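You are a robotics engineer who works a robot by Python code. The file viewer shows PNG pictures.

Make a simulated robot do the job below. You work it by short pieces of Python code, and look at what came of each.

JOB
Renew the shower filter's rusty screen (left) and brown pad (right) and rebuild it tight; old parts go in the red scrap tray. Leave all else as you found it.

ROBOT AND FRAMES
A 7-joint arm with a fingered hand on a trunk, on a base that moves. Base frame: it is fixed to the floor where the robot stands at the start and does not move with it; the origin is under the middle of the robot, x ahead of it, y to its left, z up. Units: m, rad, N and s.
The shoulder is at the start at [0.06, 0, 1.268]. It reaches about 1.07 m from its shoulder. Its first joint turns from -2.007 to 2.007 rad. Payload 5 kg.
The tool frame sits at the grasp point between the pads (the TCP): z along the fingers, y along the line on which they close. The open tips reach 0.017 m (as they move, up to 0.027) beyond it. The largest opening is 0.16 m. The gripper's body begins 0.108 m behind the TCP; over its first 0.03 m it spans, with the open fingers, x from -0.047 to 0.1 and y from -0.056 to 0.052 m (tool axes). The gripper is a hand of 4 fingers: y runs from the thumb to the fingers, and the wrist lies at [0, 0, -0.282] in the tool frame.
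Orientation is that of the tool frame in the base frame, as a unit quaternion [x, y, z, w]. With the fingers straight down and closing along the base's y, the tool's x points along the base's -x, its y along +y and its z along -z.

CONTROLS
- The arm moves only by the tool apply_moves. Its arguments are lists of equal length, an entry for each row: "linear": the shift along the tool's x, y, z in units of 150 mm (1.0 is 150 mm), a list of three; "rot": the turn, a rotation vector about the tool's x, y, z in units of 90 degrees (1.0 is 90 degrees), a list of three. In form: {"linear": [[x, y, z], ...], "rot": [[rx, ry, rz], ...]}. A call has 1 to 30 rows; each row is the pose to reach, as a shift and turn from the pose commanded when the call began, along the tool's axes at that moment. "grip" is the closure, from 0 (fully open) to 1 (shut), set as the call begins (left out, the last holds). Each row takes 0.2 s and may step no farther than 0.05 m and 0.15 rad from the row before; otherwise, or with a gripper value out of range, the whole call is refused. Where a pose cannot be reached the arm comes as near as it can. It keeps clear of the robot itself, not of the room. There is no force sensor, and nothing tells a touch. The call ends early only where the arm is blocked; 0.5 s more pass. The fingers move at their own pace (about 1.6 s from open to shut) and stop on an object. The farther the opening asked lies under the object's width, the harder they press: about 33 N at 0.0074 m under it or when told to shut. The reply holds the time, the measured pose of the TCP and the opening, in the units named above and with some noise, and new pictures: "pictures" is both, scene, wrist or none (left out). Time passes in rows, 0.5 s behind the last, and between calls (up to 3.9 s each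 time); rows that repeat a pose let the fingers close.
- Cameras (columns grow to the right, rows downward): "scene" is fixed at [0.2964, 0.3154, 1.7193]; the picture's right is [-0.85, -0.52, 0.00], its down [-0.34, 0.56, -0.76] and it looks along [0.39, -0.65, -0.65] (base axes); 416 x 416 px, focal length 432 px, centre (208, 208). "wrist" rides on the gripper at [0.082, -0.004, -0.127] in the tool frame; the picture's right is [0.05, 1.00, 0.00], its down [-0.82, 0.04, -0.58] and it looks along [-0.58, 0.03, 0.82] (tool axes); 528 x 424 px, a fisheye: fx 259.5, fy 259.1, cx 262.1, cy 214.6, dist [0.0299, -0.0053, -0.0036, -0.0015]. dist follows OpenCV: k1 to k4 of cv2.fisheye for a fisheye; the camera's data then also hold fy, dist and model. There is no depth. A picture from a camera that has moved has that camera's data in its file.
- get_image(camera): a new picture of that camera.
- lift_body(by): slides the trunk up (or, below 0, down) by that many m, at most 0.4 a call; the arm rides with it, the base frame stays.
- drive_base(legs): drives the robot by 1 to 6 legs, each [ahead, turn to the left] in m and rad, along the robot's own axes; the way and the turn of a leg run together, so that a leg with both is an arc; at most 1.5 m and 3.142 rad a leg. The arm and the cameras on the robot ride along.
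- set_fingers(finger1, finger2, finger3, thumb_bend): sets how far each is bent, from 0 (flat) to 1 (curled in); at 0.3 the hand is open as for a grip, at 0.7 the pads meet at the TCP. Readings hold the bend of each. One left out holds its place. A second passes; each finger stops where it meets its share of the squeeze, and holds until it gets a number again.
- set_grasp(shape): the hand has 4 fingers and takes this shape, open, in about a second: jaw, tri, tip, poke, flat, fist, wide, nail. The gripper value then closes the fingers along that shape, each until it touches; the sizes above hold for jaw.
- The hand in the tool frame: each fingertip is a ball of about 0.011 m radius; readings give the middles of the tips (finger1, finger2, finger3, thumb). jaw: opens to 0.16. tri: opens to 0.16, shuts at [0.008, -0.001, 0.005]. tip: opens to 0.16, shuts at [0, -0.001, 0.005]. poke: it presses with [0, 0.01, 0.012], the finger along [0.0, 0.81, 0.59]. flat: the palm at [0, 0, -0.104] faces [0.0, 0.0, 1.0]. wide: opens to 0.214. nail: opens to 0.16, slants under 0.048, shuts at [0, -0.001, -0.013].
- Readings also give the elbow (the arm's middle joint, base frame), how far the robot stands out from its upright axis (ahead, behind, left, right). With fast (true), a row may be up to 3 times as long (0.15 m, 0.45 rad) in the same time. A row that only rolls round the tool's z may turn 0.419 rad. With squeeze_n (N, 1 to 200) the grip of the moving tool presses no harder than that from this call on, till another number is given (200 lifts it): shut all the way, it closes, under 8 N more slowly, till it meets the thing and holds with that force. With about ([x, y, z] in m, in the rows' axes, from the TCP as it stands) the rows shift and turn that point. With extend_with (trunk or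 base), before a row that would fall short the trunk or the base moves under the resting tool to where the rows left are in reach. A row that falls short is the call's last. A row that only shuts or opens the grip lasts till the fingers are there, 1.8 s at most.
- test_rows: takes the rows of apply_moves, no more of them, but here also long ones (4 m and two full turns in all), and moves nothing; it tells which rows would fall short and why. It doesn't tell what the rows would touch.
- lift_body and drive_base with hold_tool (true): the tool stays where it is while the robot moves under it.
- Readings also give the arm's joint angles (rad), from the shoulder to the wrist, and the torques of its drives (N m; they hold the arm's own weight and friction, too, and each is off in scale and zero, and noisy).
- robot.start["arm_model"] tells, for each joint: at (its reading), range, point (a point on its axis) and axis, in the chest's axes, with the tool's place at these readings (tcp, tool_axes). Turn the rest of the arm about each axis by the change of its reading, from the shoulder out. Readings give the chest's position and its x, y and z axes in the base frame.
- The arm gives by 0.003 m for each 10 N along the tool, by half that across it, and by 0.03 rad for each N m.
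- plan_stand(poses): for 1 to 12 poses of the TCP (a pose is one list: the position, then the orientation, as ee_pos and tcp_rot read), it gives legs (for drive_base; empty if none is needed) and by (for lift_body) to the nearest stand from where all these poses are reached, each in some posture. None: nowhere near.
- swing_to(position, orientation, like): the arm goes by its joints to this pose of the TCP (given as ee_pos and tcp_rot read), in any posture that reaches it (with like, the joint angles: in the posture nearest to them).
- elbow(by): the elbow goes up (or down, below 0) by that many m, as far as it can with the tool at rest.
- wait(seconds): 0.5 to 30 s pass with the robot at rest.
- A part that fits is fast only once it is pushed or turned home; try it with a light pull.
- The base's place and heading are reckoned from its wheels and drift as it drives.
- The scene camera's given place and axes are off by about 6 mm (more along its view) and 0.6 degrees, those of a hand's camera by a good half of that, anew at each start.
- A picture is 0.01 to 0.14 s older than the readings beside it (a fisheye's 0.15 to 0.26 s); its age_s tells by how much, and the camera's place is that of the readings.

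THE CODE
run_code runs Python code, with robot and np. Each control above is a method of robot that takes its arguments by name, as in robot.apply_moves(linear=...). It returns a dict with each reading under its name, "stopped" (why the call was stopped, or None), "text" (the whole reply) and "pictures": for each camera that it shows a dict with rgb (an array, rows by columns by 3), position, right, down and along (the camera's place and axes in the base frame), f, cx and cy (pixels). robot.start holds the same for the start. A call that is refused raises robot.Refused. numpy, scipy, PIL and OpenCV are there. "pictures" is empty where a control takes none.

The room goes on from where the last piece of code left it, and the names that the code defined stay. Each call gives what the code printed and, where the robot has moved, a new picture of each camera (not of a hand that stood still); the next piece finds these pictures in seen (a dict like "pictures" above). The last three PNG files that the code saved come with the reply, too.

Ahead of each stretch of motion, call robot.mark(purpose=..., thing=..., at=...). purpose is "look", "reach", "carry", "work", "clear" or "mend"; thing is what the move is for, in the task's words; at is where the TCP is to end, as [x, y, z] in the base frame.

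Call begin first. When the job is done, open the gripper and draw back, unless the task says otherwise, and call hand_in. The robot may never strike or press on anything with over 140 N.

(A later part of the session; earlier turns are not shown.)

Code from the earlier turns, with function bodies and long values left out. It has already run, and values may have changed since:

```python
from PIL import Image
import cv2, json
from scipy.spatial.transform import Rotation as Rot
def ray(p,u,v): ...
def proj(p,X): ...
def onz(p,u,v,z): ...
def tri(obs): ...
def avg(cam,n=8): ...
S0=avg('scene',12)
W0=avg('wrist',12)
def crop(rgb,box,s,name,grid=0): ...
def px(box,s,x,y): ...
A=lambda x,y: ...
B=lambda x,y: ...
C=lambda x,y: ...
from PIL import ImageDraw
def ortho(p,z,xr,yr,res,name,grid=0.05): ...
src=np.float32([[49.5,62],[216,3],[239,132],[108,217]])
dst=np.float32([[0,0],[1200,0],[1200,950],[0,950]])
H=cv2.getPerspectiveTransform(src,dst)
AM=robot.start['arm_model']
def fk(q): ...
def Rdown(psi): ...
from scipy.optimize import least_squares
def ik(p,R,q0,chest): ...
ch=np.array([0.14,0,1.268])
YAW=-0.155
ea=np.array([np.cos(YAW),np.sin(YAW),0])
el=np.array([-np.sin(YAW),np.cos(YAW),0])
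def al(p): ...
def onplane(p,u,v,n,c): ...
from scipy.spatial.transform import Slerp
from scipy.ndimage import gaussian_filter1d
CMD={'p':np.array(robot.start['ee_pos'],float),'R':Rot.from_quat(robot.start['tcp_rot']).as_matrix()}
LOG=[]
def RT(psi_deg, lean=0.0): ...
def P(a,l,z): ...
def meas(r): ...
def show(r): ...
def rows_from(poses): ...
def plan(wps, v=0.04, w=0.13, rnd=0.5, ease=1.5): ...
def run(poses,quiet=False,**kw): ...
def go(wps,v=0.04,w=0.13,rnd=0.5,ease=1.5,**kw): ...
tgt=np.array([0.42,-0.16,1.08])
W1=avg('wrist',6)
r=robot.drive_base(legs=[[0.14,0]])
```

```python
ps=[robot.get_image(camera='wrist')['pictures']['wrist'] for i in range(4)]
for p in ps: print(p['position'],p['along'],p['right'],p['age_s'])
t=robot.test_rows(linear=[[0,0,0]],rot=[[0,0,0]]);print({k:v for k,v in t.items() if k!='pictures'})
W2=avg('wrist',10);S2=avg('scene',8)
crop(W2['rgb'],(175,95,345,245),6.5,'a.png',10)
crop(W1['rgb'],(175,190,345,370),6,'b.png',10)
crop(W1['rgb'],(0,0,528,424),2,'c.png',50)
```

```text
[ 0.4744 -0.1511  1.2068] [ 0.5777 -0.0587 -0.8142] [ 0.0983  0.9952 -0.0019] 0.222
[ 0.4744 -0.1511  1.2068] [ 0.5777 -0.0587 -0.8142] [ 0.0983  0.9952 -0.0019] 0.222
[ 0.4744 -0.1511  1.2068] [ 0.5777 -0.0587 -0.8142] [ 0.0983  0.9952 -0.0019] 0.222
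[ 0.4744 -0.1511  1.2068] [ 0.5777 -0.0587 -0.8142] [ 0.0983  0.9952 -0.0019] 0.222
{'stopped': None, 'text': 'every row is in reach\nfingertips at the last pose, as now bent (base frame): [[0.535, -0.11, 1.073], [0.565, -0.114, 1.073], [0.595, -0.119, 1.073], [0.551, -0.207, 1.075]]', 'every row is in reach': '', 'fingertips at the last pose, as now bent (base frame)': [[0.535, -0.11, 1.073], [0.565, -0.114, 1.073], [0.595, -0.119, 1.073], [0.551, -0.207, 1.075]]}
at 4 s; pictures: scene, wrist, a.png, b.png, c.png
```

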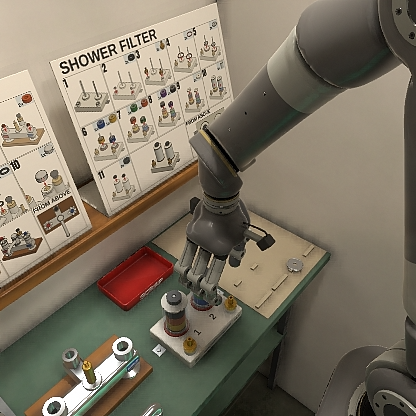

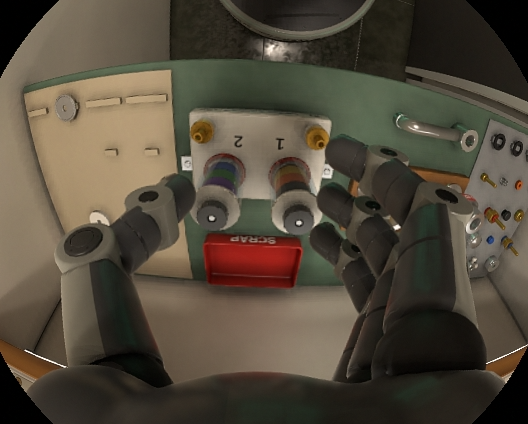

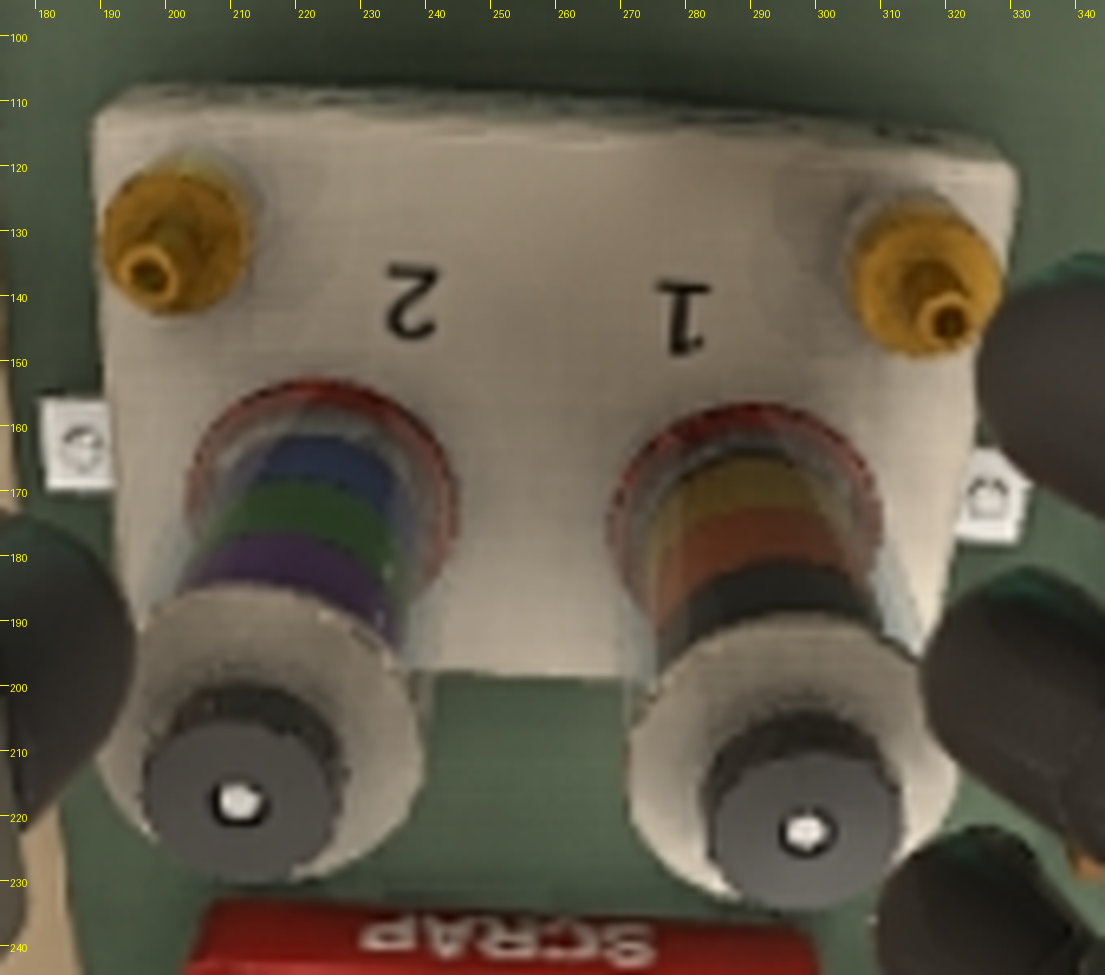

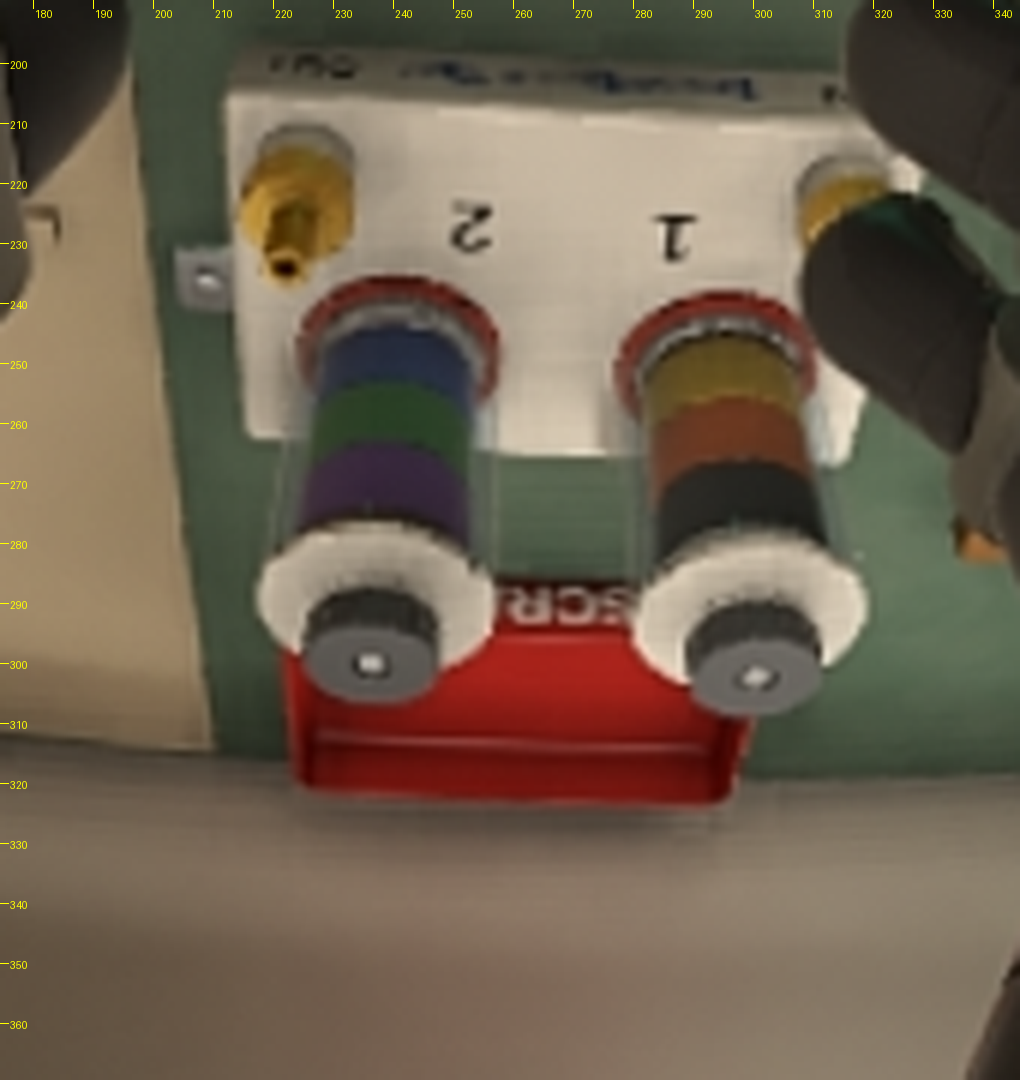

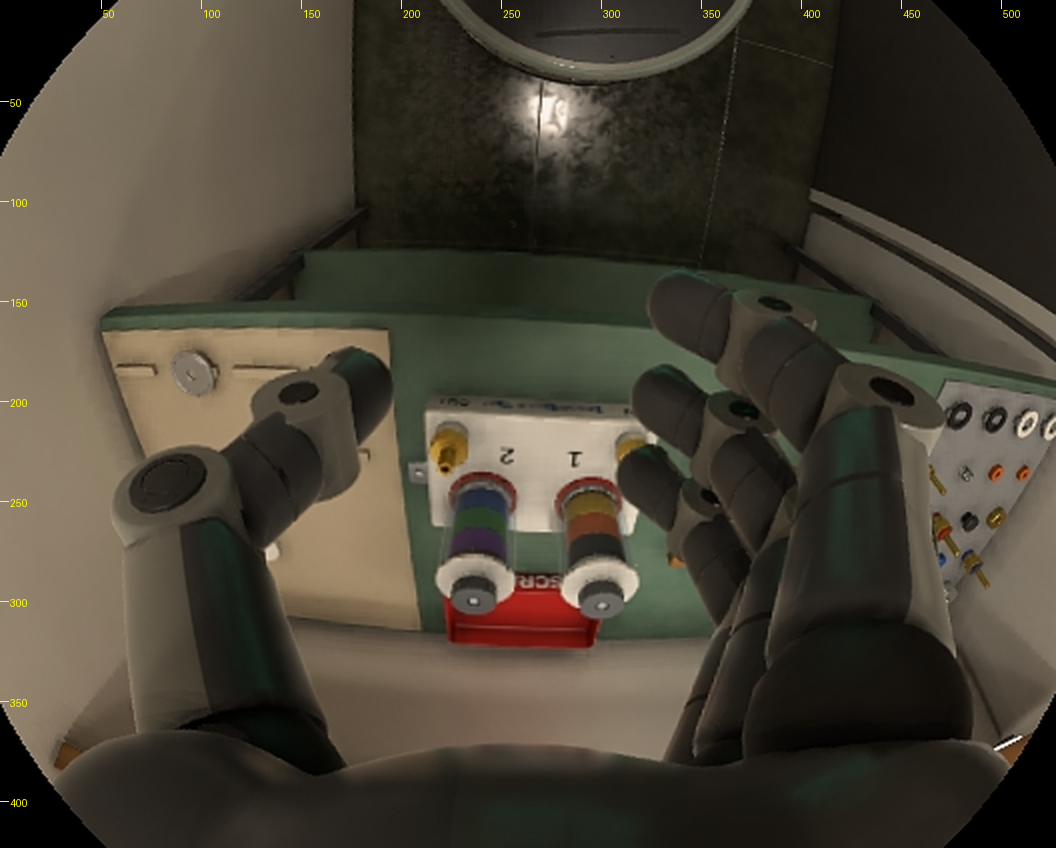

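```python
D=lambda x,y:(W2,)+px((175,95),6.5,x,y)
E=lambda x,y:(W1,)+px((175,190),6,x,y)
pts={'rod1':[D(805,832),E(756,677),A(305,413)],'rod2':[D(240,801),E(371,663),A(558,188)],'nip2':[D(149,274),E(286,267),A(818,429)],'nip1':[D(949,322),A(447,797)],
'tab2':[D(82,447),E(208,283),A(716,375)],'tab1':[D(988,497),A(172,905)],'cornerFR':[D(93,116),E(225,92),A(919,527)]}
for k,o in pts.items():
    X,e=tri(o);print(k,al(X),np.array(e)*1000, al(tri(o[:2])[0]))
crop(W2['rgb'],(0,310,100,410),8,'a.png',10)
crop(W2['rgb'],(440,310,528,410),8,'b.png',10)
crop(S2['rgb'],(170,100,300,320),5,'c.png',10)
```

```text
rod1 [ 0.6616 -0.0269  0.9868] [3.9598 1.3947 3.2133] [ 0.6496 -0.0295  0.9964]
rod2 [ 0.6629 -0.1194  0.9845] [5.0475 2.4187 3.238 ] [ 0.6471 -0.1175  0.9979]
nip2 [ 0.5937 -0.1427  0.9233] [6.1647 1.3197 5.5483] [ 0.5833 -0.1409  0.9364]
nip1 [ 0.5945 -0.0023  0.9239] [4.9958 4.9958] [ 0.5945 -0.0023  0.9239]
tab2 [ 0.656  -0.1774  0.8593] [4.5567 2.288  4.2941] [ 0.646  -0.1743  0.8709]
tab1 [0.66   0.032  0.8523] [3.1691 3.1691] [0.66   0.032  0.8523]
cornerFR [ 0.5742 -0.163   0.8797] [5.7813 1.1834 5.4131] [ 0.5661 -0.1611  0.8921]
at 4 s; pictures: a.png, b.png, c.png
```

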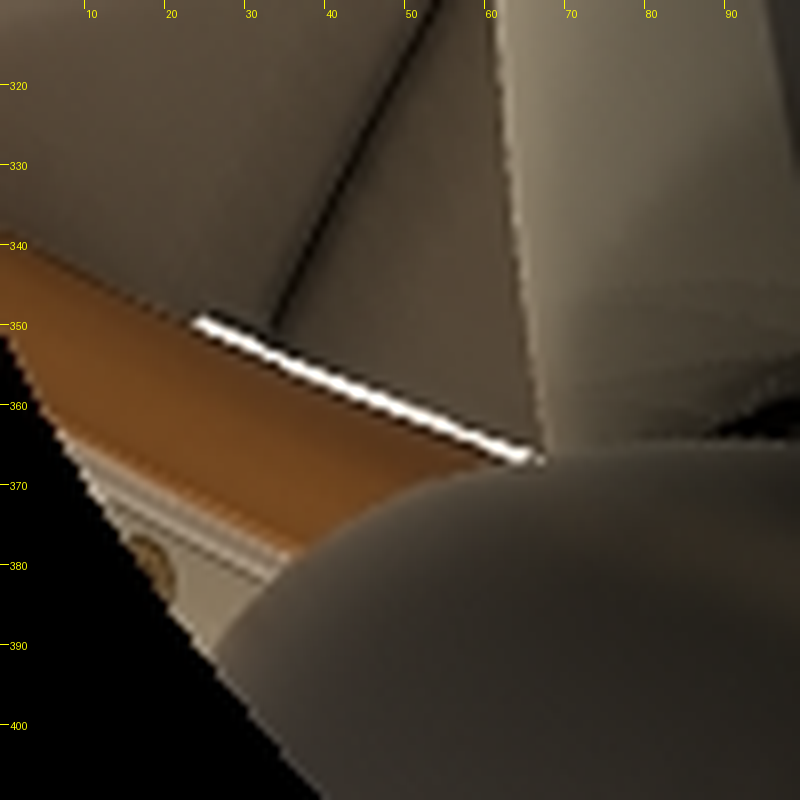

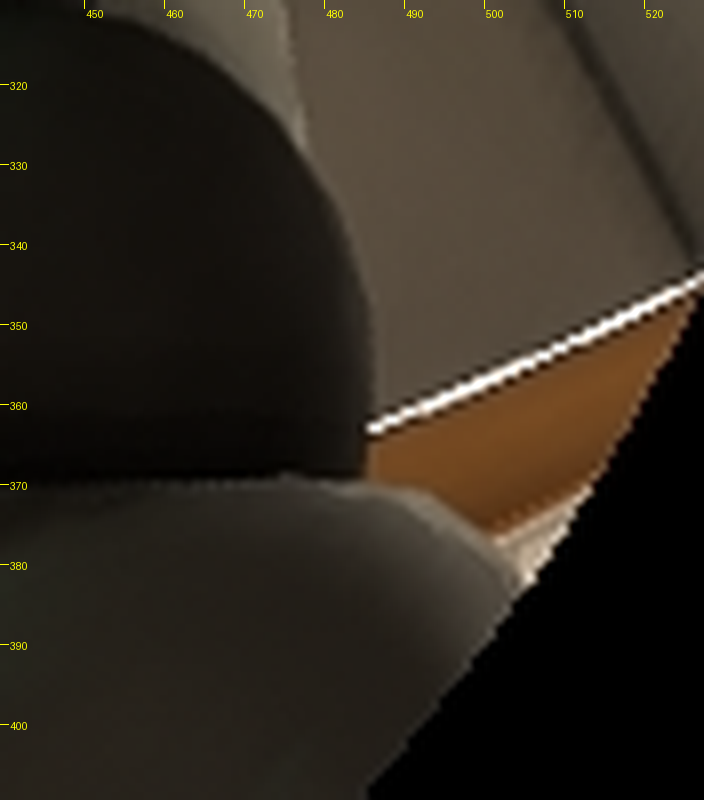

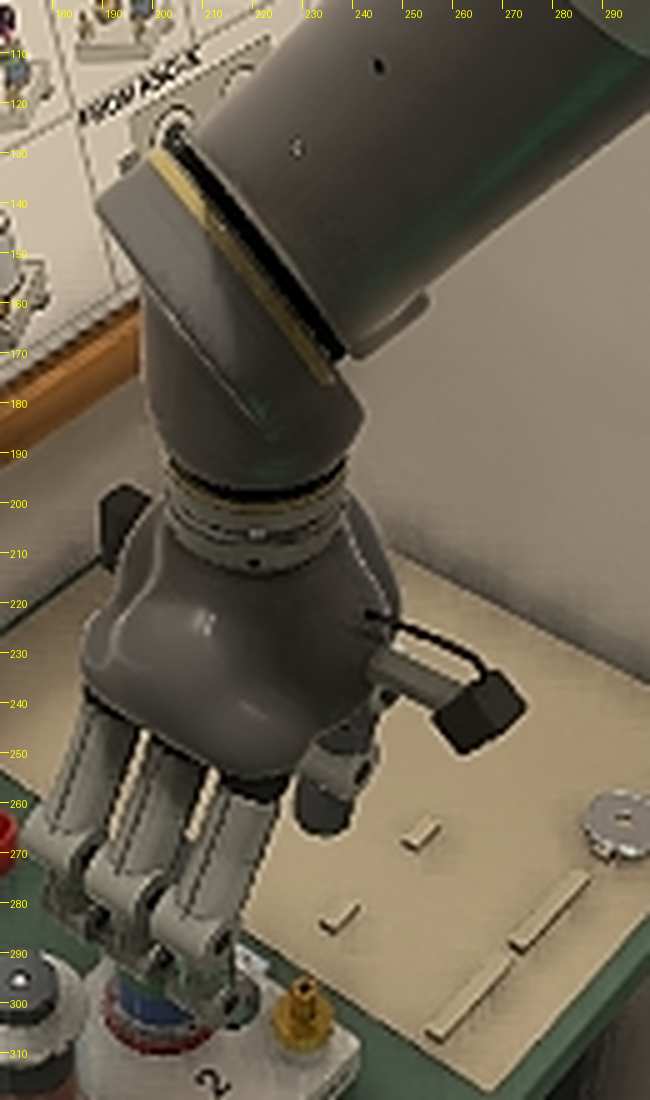

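```python
def inter_az(o1,o2):
    (p1,d1),(p2,d2)=ray(*o1),ray(*o2)
    p1,d1,p2,d2=[al(x)[[0,2]] for x in(p1,d1,p2,d2)]
    t=np.linalg.solve(np.stack([d1,-d2],1),p2-p1);return p1+t[0]*d1
for s in[(261,121.5),(190,166.5)]:
  for w in[(20,371),(35,378.5),(506,373.5)]: print('top',inter_az((S0,)+s,(W2,)+w))
for s in[(260.5,130),(190,178)]:
  for w in[(10,343.5),(40,357.5),(500,358.5)]: print('bot',inter_az((S0,)+s,(W2,)+w))
for nm,o in{'rod1':D(805,832),'rod2':D(240,801)}.items():
    for z in(.98,.99,1.0): print(nm,al(onz(*o,z)))
print(al(onz(*A(305,413),.99)),al(onz(*A(558,188),.99)))
# current measured/commanded pose
tips=np.array(t['fingertips at the last pose, as now bent (base frame)']);ft=np.array(r['fingertips'])
pm,Rm=meas(r);print(pm,(tips-ft@Rm.T).mean(0), Rot.from_matrix(CMD['R'].T@Rm).as_rotvec())
tt=robot.test_rows(linear=[[0,6,0]],rot=[[0,0,0]]);print(tt['text'])
```

```text
top [0.7689 1.1693]
top [0.7691 1.1691]
top [0.7705 1.1677]
top [0.7758 1.1683]
top [0.776  1.1681]
top [0.7774 1.1667]
bot [0.7739 1.1386]
bot [0.7738 1.1387]
bot [0.772  1.1407]
bot [0.7751 1.1383]
bot [0.7751 1.1384]
bot [0.7732 1.1404]
rod1 [ 0.662  -0.0268  0.98  ]
rod1 [ 0.6545 -0.029   0.99  ]
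rod1 [ 0.647  -0.0312  1.    ]
rod2 [ 0.661  -0.1226  0.98  ]
rod2 [ 0.6535 -0.1205  0.99  ]
rod2 [ 0.6461 -0.1185  1.    ]
[ 0.6635 -0.0263  0.99  ] [ 0.6634 -0.1162  0.99  ]
[ 0.5573 -0.159   1.0791] [ 0.5578 -0.1598  1.0789] [ 0.0017 -0.0041 -0.0048]
would fall short: row 1 (row 1: the arm is stretched; short by 0.116 m and 0.0 rad; no clear posture reaches the last pose from here; with extend_with the robot looks for a place from which the rows are in reach)
fingertips at the last pose, as now bent (base frame): [[0.671, 0.78, 1.072], [0.7, 0.775, 1.072], [0.73, 0.771, 1.072], [0.686, 0.682, 1.074]]
at 4 s; pictures: scene, wrist
```

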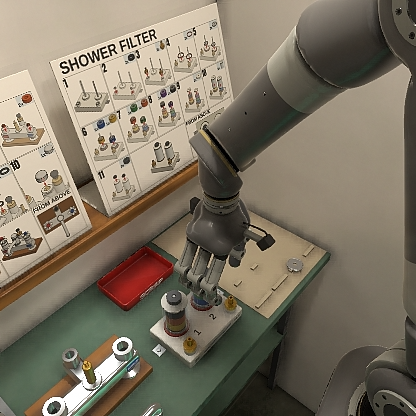

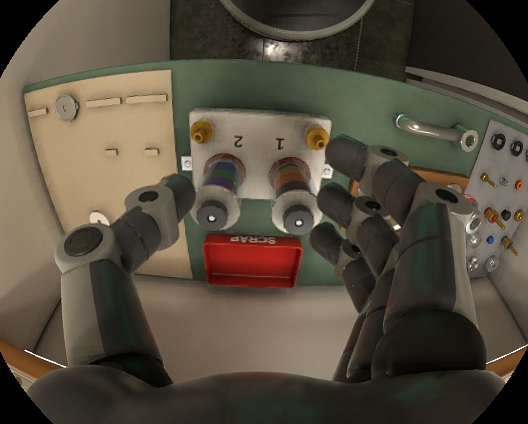

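```python
import time
KEY='fingertips at the last pose, as now bent (base frame)'
def get_cmd(ft,n=24):
    rng=np.random.default_rng(0);obs=[]
    for i in range(n):
        l=rng.uniform(-1,1,3)*np.array([.6,.6,.4])+np.array([0,0,-.3]);rv=rng.uniform(-1,1,3)*np.array([.15,.15,.5])
        t=robot.test_rows(linear=[l.tolist()],rot=[rv.tolist()])
        obs.append((l*.15,Rot.from_rotvec(rv*np.pi/2).as_matrix(),np.array(t[KEY])))
    ft=np.array(ft)
    def f(x):
        R=CMD['R']@Rot.from_rotvec(x[3:6]).as_matrix();F=ft+x[6:].reshape(4,3)
        return np.r_[np.concatenate([((F@Rr.T+l)@R.T+x[:3]-o).ravel() for l,Rr,o in obs]),x[6:]*0.6]
    s=least_squares(f,np.r_[CMD['p'],np.zeros(15)])
    return s.x[:3],CMD['R']@Rot.from_rotvec(s.x[3:6]).as_matrix(),np.std(s.fun),s.x[6:].reshape(4,3)
t0=time.time();pc,Rc,e,dft=get_cmd(r['fingertips']);print(time.time()-t0,pc,Rot.from_matrix(RT(180).T@Rc).as_rotvec(),e,dft)
CMD['p'],CMD['R']=pc,Rc
# nominal camera in the tool frame
p0=robot.start['pictures']['wrist'];Rs=Rot.from_quat(robot.start['tcp_rot']).as_matrix()
CAMp=Rs.T@(p0['position']-np.array(robot.start['ee_pos']));CAMR=Rs.T@np.stack([p0['right'],p0['down'],p0['along']],1);print(CAMp,CAMR)
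print(Rm.T@(W2['position']-pm),Rm.T@np.stack([W2['right'],W2['down'],W2['along']],1))
```

```text
3.9597814083099365 [ 0.5579 -0.1598  1.0787] [ 0.0013 -0.0014 -0.0042] 0.00028279941968600175 [[ 0.0004 -0.0002 -0.0007]
 [ 0.0003 -0.0002  0.0005]
 [-0.0002 -0.0002 -0.0001]
 [-0.0001  0.      0.0004]]
[ 0.0828 -0.0035 -0.1259] [[ 0.0518 -0.8159 -0.5758]
 [ 0.9987  0.0419  0.0306]
 [-0.0009 -0.5766  0.817 ]]
[ 0.0826 -0.0048 -0.128 ] [[ 0.0517 -0.8155 -0.5766]
 [ 0.9987  0.0422  0.0298]
 [-0.     -0.5773  0.8165]]
at 4 s; pictures: scene, wrist
```

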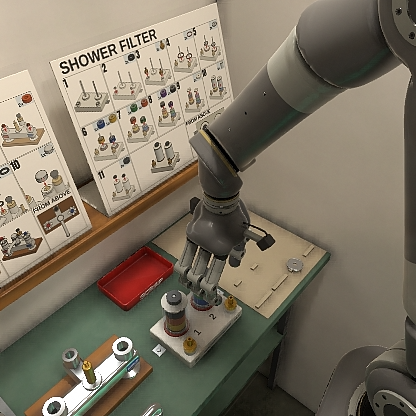

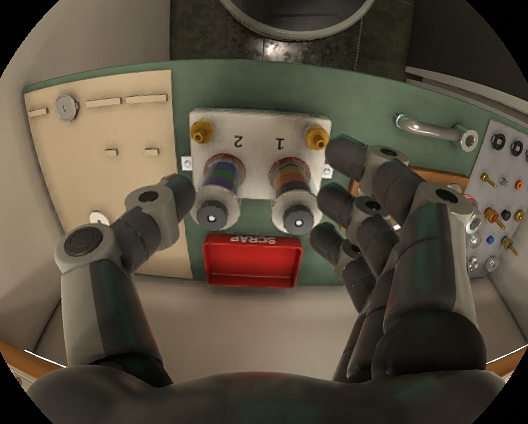

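```python
VIEWS={}
def snap(name,n=6):
    p=avg('wrist',n);p['cmd']=(CMD['p'].copy(),CMD['R'].copy());p['r']=LOG[-1];VIEWS[name]=p
    Rc=np.stack([p['right'],p['down'],p['along']],1)
    print(name,'cam in cmd frame',CMD['R'].T@(p['position']-CMD['p']),'rot',Rot.from_matrix(CMD['R'].T@Rc@CAMR.T).as_rotvec())
    return p
W2['cmd']=(CMD['p'].copy(),CMD['R'].copy());VIEWS['W2']=W2
print(CMD['R'].T@(W2['position']-CMD['p']))
robot.mark(purpose='reach',thing='left nut of the shower filter',at=P(.655,-.028,.99).tolist())
r=go([(P(.645,-.04,1.045),RT(110))],w=0.14);V=snap('n1a')
r=go([(P(.655,-.028,1.022),RT(35))],w=0.14);V=snap('n1b')
crop(VIEWS['n1a']['rgb'],(150,60,370,290),4.5,'a.png',10)
crop(VIEWS['n1b']['rgb'],(150,60,370,290),4.5,'b.png',10)
```

```text
[ 0.0837 -0.0041 -0.1282]
t 6.4 stopped None alz [ 0.6453 -0.0393  1.0454] err mm [0.3109 0.6514 0.4   ] rot err [-0.0044  0.001  -0.0001] w 0.0713
  q [0.175, 0.387, -0.157, 2.096, -0.101, 0.768, -0.791] tau [0.66, -19.58, -1.21, -8.42, 0.22, -0.14, 0.08]
  bend [0.52, 0.52, 0.52, 0.52] tips [[0.0294, 0.0462, 0.0065], [-0.0005, 0.0462, 0.0054], [-0.0299, 0.0462, 0.0059], [0.0, -0.048, 0.0036]]
n1a cam in cmd frame [ 0.0814 -0.0065 -0.1271] rot [-0.003  -0.0009  0.0011]
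t 9.1 stopped None alz [ 0.6539 -0.0275  1.0217] err mm [-1.1181  0.5169 -0.3   ] rot err [ 0.0005 -0.0019 -0.0021] w 0.0713
  q [-0.098, 0.485, -0.44, 2.073, 0.136, 0.759, 0.349] tau [0.32, -18.63, -3.26, -8.27, 0.18, 0.13, 0.11]
  bend [0.52, 0.52, 0.52, 0.52] tips [[0.0294, 0.0462, 0.0065], [-0.0005, 0.0462, 0.0054], [-0.0299, 0.0462, 0.0059], [0.0, -0.048, 0.0036]]
n1b cam in cmd frame [ 0.0832 -0.0051 -0.1274] rot [ 0.0031 -0.0007 -0.0019]
at 9 s; pictures: scene, wrist, a.png, b.png
```

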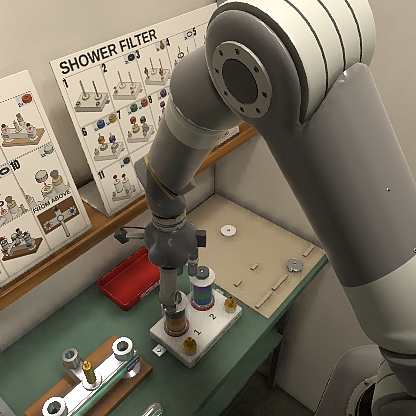

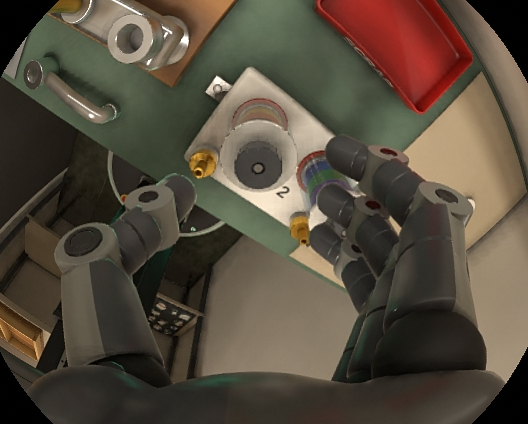

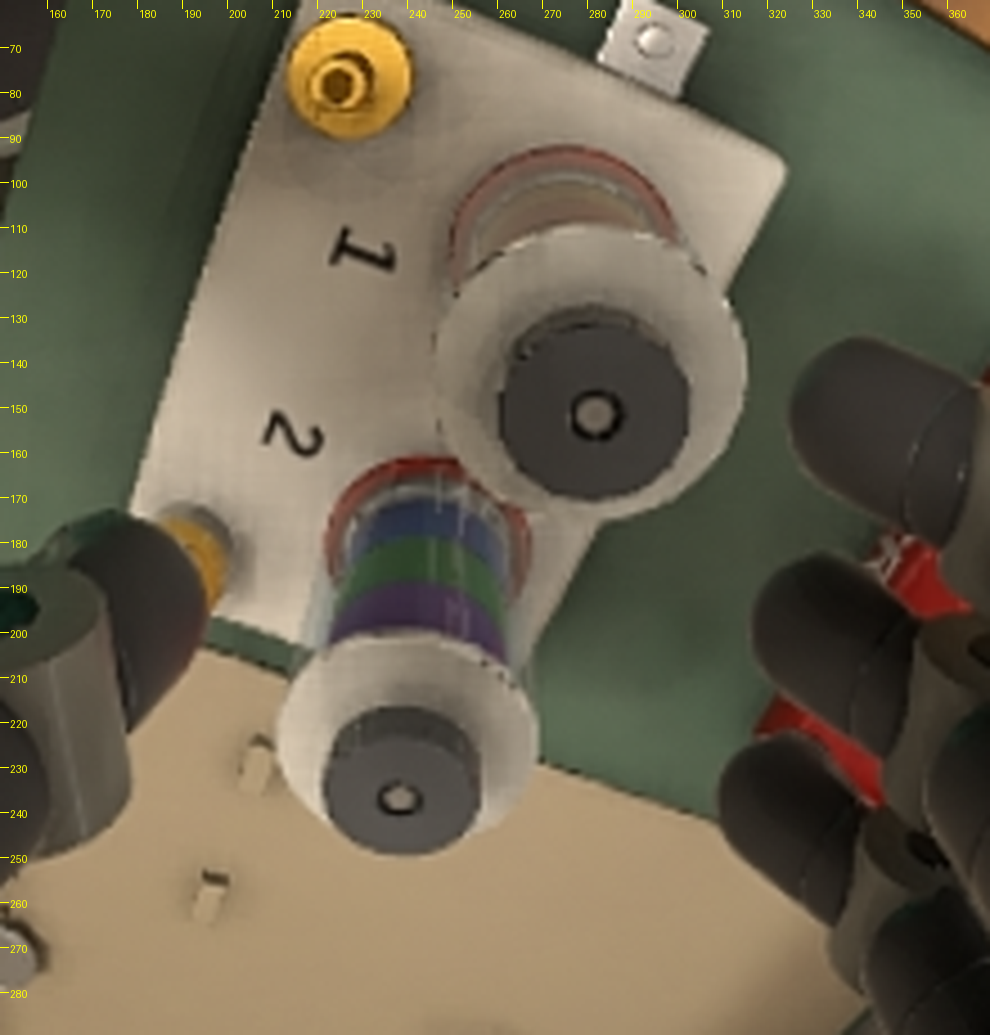

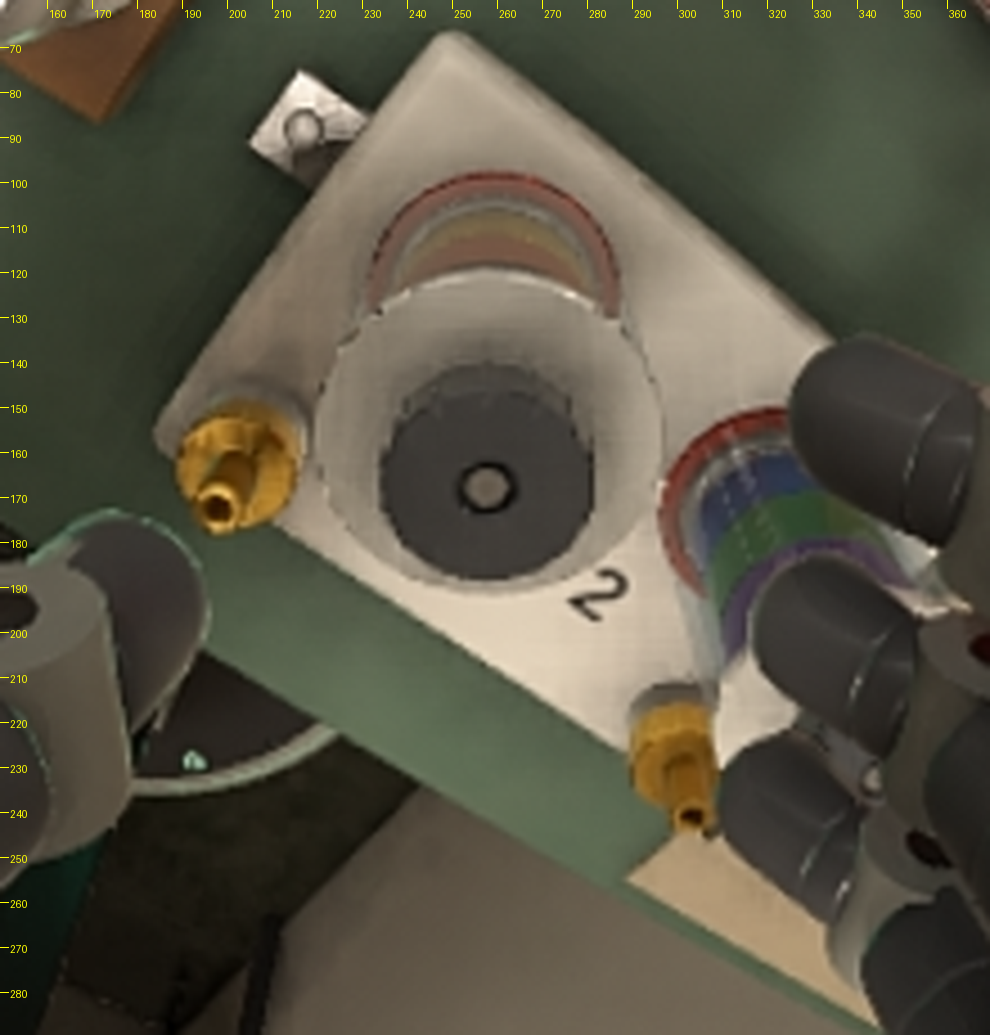

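```python
def o(box,s,x,y): return px(box,s,x,y)
OBS=[]
def add(view,box,s,**k):
    for n,(x,y) in k.items(): OBS.append((view,n,px(box,s,x,y)))
add('W2',(175,95),6.5,rod1=(805,832),rod2=(240,801),nip2=(149,274),nip1=(949,322),tab2=(82,447),tab1=(988,497))
add('n1a',(150,60),4.5,rod1=(596,415),rod2=(400,798),nip1=(338,86),tab1=(654,41))
add('n1b',(150,60),4.5,rod1=(487,488),nip1=(216,508),nip2=(691,816),tab1=(303,128),tab2=(873,780))
CAM0=np.array([0.0822,-0.0042,-0.127])
def campose(p,cal,dv=np.zeros(6)):
    Rc=np.stack([p['right'],p['down'],p['along']],1);Rt=Rc@CAMR.T;pt=p['position']-Rt@CAM0
    Rt=Rot.from_rotvec(dv[3:]).as_matrix()@Rt;pt=pt+dv[:3]
    Rc=Rt@Rot.from_rotvec(cal[3:6]).as_matrix()@CAMR
    q=dict(p);q['position']=pt+Rt@(CAM0+cal[:3]);q['right'],q['down'],q['along']=Rc.T;q['tp']=pt;q['tR']=Rt
    return q
CAL=np.zeros(6);PT={};DV={}
def bundle(sp=0.0005,sr=0.001,verbose=True):
    global CAL
    vs=sorted({o[0] for o in OBS});ns=sorted({o[1] for o in OBS if sum(x[1]==o[1] for x in OBS)>1})
    X0=[PT[n] if n in PT else tri([(VIEWS[v],)+tuple(uv) for v,m,uv in OBS if m==n])[0] for n in ns]
    def f(x):
        cal=x[:6];dv=x[6:6+6*len(vs)].reshape(-1,6);X=x[6+6*len(vs):].reshape(-1,3)
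        cams={v:campose(VIEWS[v],cal,dv[i]) for i,v in enumerate(vs)}
        res=[(proj(cams[v],X[ns.index(n)])-uv)/0.35 for v,n,uv in OBS if n in ns]
        return np.r_[np.concatenate(res),cal[:3]/0.003,cal[3:]/0.005,(dv[:,:3]/sp).ravel(),(dv[:,3:]/sr).ravel()]
    s=least_squares(f,np.r_[CAL,np.zeros(6*len(vs)),np.ravel(X0)],x_scale=0.001)
    sd=np.sqrt(np.diag(np.linalg.inv(s.jac.T@s.jac)))
    CAL=s.x[:6];k=6+6*len(vs)
    for i,v in enumerate(vs): DV[v]=s.x[6+6*i:12+6*i]
    for i,n in enumerate(ns):
        PT[n]=s.x[k+3*i:k+3*i+3]
        if verbose: print(n,al(PT[n]),sd[k+3*i:k+3*i+3]*1000)
    m=sum(o[1] in ns for o in OBS)*2
    print('cal',CAL*1000,sd[:6]*1000,'rms px',np.sqrt(np.mean(s.fun[:m]**2))*.35,'max',np.abs(s.fun[:m]).max()*.35)
    if verbose:
        for v in vs: print(v,DV[v]*1000)
bundle()
def cam(v): return campose(VIEWS[v],CAL,DV.get(v,np.zeros(6)))
def circ(c,r,n=72): 
    t=np.linspace(0,2*np.pi,n);return np.array(c)+r*np.stack([np.cos(t),np.sin(t),0*t],1)
def overlay(p,box,s,name,curves=(),pts=(),grid=10,gain=1.0):
    im=crop(np.asarray(p['rgb'])*gain,box,s,name,grid);d=ImageDraw.Draw(im)
    for c in curves:
        uv=(proj(p,c)-np.array(box[:2])+.5)*s
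        for x,y in uv: d.ellipse([x-1,y-1,x+1,y+1],fill=(0,255,255))
    for X in pts:
        x,y=(proj(p,X)-np.array(box[:2])+.5)*s;d.line([x-5,y,x+5,y],fill=(255,0,255));d.line([x,y-5,x,y+5],fill=(255,0,255))
    im.save(name)
```

```text
nip1 [ 0.5977 -0.0035  0.9381] [0.7434 0.9339 4.432 ]
nip2 [ 0.5953 -0.1379  0.9358] [0.8858 1.0117 4.4539]
rod1 [ 0.659  -0.0277  1.0012] [0.5283 0.5499 3.8387]
rod2 [ 0.6577 -0.1145  1.0009] [0.5919 0.828  3.8358]
tab1 [0.6582 0.0272 0.8775] [0.7396 1.3097 5.5367]
tab2 [ 0.6308 -0.1574  0.9384] [0.7153 1.2858 4.4386]
cal [-9.3772  8.056   0.3236 12.2841 -5.8864  6.2198] [1.4644 0.7806 2.9993 2.1227 4.2374 4.6823] rms px 1.0332916198080293 max 2.854529674025059
W2 [ 0.8967 -0.9175  1.0881 -0.7157 -0.9381 -0.3221]
n1a [-0.0535  2.0564  0.7534  0.955   0.2861  0.3582]
n1b [-0.8432 -1.1389 -1.8415 -0.0844  0.0324 -0.3516]
at 9 s; pictures: none, as the robot has not moved
```

```python
OBS=[o for o in OBS if not(o[0]=='n1b' and o[1]=='tab2')];PT.clear();CAL[:]=0
bundle()
def fitc(obs,c0,r0,fixxy=False):
    # obs: list of (cam,[uv..]) on a horizontal circle
    def f(x):
        c=np.r_[c0[:2],x[2]] if fixxy else x[:3]
        return np.r_[[np.linalg.norm(onz(p,*uv,c[2])[:2]-c[:2])-x[3] for p,L in obs for uv in L],(x[:2]-c0[:2])*1e-4]
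    s=least_squares(f,np.r_[c0,r0],x_scale=.001);return s.x[:3],s.x[3],np.std(s.fun)
b=lambda L:[px((150,60),4.5,*q) for q in L];d=lambda L:[px((175,95),6.5,*q) for q in L]
c,rr,e=fitc([(cam('n1a'),b([(499,410),(690,415),(594,502),(595,323)])),(cam('n1b'),b([(380,485),(595,485),(487,581),(487,390)])),(cam('W2'),d([(705,830),(903,830),(805,912),(805,748)]))],PT['rod1'],.015);print('nut top',al(c),rr,e)
c,rr,e=fitc([(cam('n1a'),b([(436,380),(746,375),(590,521),(590,232)])),(cam('n1b'),b([(318,440),(660,440),(487,592),(487,277)])),(cam('W2'),d([(630,770),(800,625)]))],PT['rod1'],.028);print('lid top',al(c),rr,e)
c,rr,e=fitc([(cam('n1a'),b([(565,145),(450,255),(678,225)])),(cam('n1b'),b([(495,171),(368,295),(620,290)])),(cam('W2'),d([(750,403),(607,530),(884,535)]))],PT['rod1']-[0,0,.1],.028,True);print('oring',al(c),rr,e)
for v,L in(('n1a',[(570,415),(623,415),(579,415),(613,415)]),('n1b',[(458,488),(517,488),(468,488),(506,488)])):
    X=[onz(cam(v),*q,PT['rod1'][2]) for q in b(L)];print('hole',np.linalg.norm(X[0]-X[1]),'rod',np.linalg.norm(X[2]-X[3]))
```

```text
nip1 [0.592  0.0033 0.9106] [0.8548 1.1218 5.027 ]
nip2 [ 0.59   -0.1454  0.91  ] [1.0337 1.1778 5.0087]
rod1 [ 0.6592 -0.0245  0.9804] [0.5448 0.6039 4.2181]
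rod2 [ 0.657  -0.1189  0.9809] [0.6297 0.9203 4.1824]
tab1 [0.6605 0.0386 0.8383] [0.8575 1.6189 6.5891]
cal [ 0.5008  3.9535  0.2164 -2.537   5.4916  4.5698] [1.6698 0.8724 2.9993 2.2422 4.293  4.6586] rms px 0.1686975159589143 max 0.28260542060951366
W2 [-0.0369 -0.6924 -0.2174 -0.4215  0.0682 -0.213 ]
n1a [ 0.7035  0.94    0.2708  0.5493 -0.2711  0.0298]
n1b [-0.6666 -0.2476 -0.0535 -0.2162  0.2074 -0.0354]
nut top [ 0.6592 -0.0245  0.9808] 0.016912417160212117 0.0002543074192105816
lid top [ 0.6595 -0.0244  0.9624] 0.02939653992289304 0.00035563722492154033
oring [ 0.6592 -0.0245  0.8678] 0.03110729478706567 0.0005438320143160075
hole 0.009279962082863384 rod 0.005952341084282923
hole 0.009323544556370467 rod 0.0060044487014739864
at 9 s; pictures: none, as the robot has not moved
```

```python
def ballout(p,c,r=0.011,n=48):
    o=p['position'];d=c-o;L=np.linalg.norm(d);d/=L;u=np.cross(d,[0,0,1.]);u/=np.linalg.norm(u);w=np.cross(d,u)
    t=np.linspace(0,2*np.pi,n);rr=r*np.sqrt(1-(r/L)**2)
    return c-d*r*r/L+rr*(np.outer(np.cos(t),u)+np.outer(np.sin(t),w))
p=cam('n1b');ft=np.array(VIEWS['n1b']['r']['fingertips'])
overlay(p,(150,120,370,280),5.5,'a.png',[ballout(p,p['tp']+p['tR']@f) for f in ft])
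p=campose(VIEWS['n1a'],np.zeros(6))
overlay(p,(150,120,370,280),5.5,'b.png',[ballout(p,p['tp']+p['tR']@f) for f in ft])
```

```text
at 9 s; pictures: a.png, b.png
```

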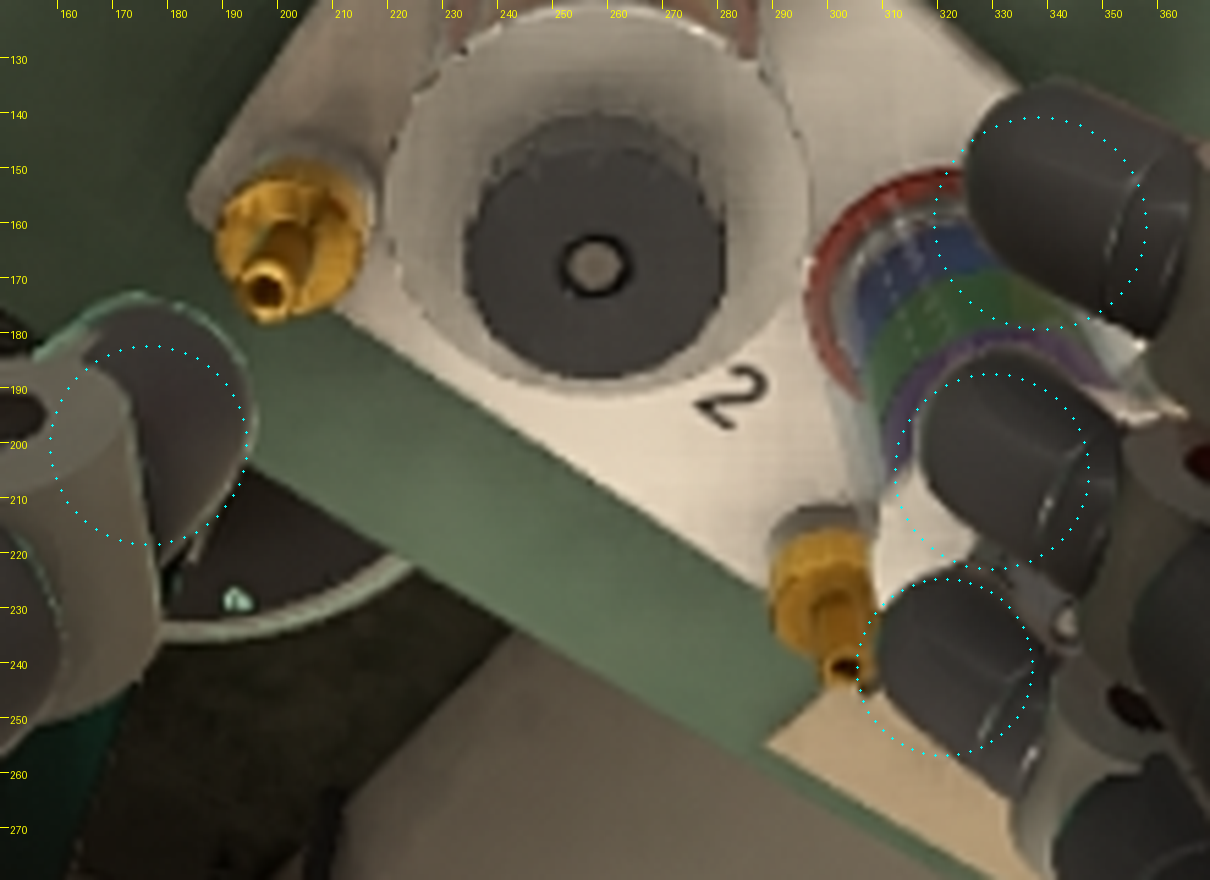

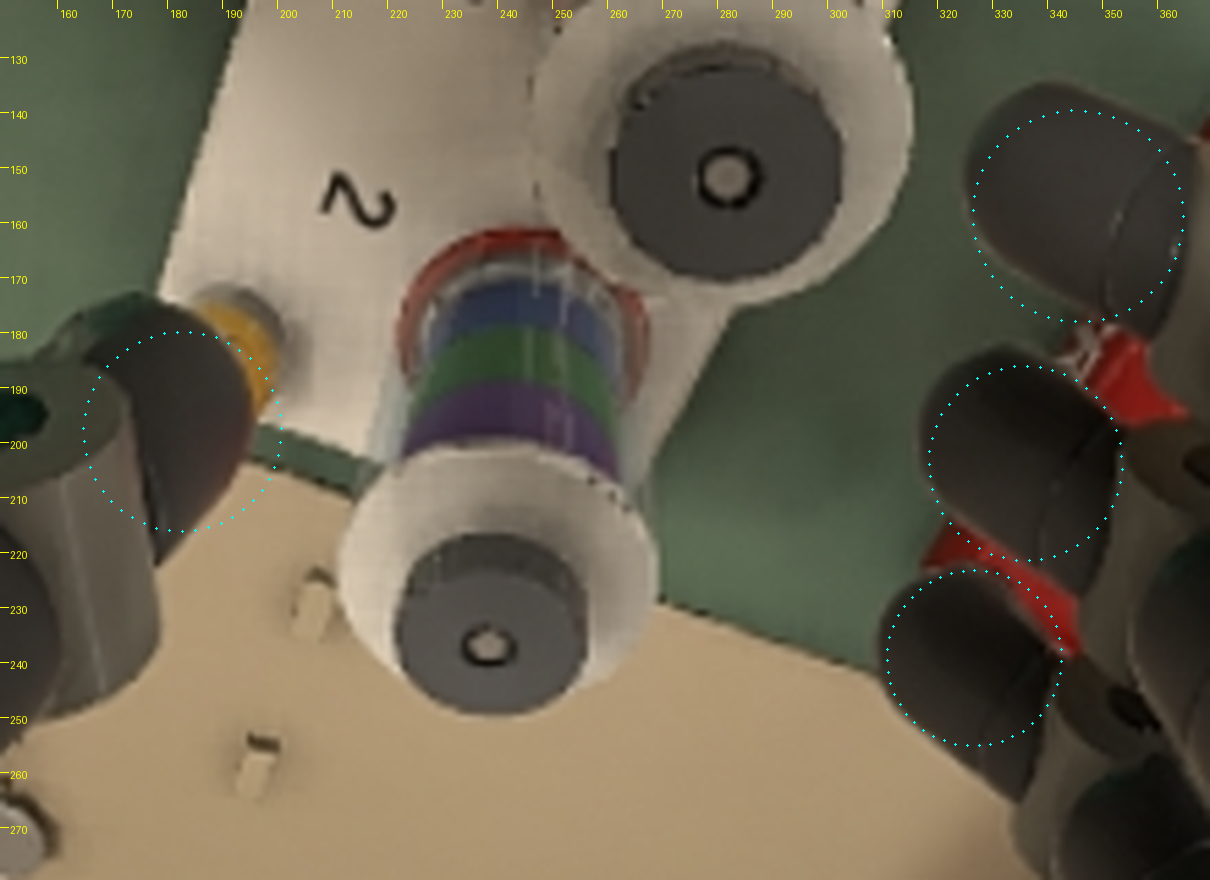

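```python
VIEWS['W0']=W0;VIEWS['W1']=W1;VIEWS['S']=S0
add('S',(140,250),9,rod1=(305,413),rod2=(558,188),nip2=(818,429),nip1=(447,797),tab1=(172,905))
add('S',(200,190),8,pad=(228,322),scr=(758,586),matFL=(545,1028))
add('W0',(170,180),5.5,pad=(321,676),scr=(373,305),matFL=(909,286),nip2=(1003,587),rod2=(1021,850),tab2=(822,547))
add('W1',(175,190),6,rod1=(756,677),rod2=(371,663),nip2=(286,267),tab2=(208,283))
crop(W2['rgb'],(15,55,200,240),6,'a.png',10)
crop(W1['rgb'],(45,145,210,290),6,'b.png',10)
```

```text
at 9 s; pictures: a.png, b.png
```

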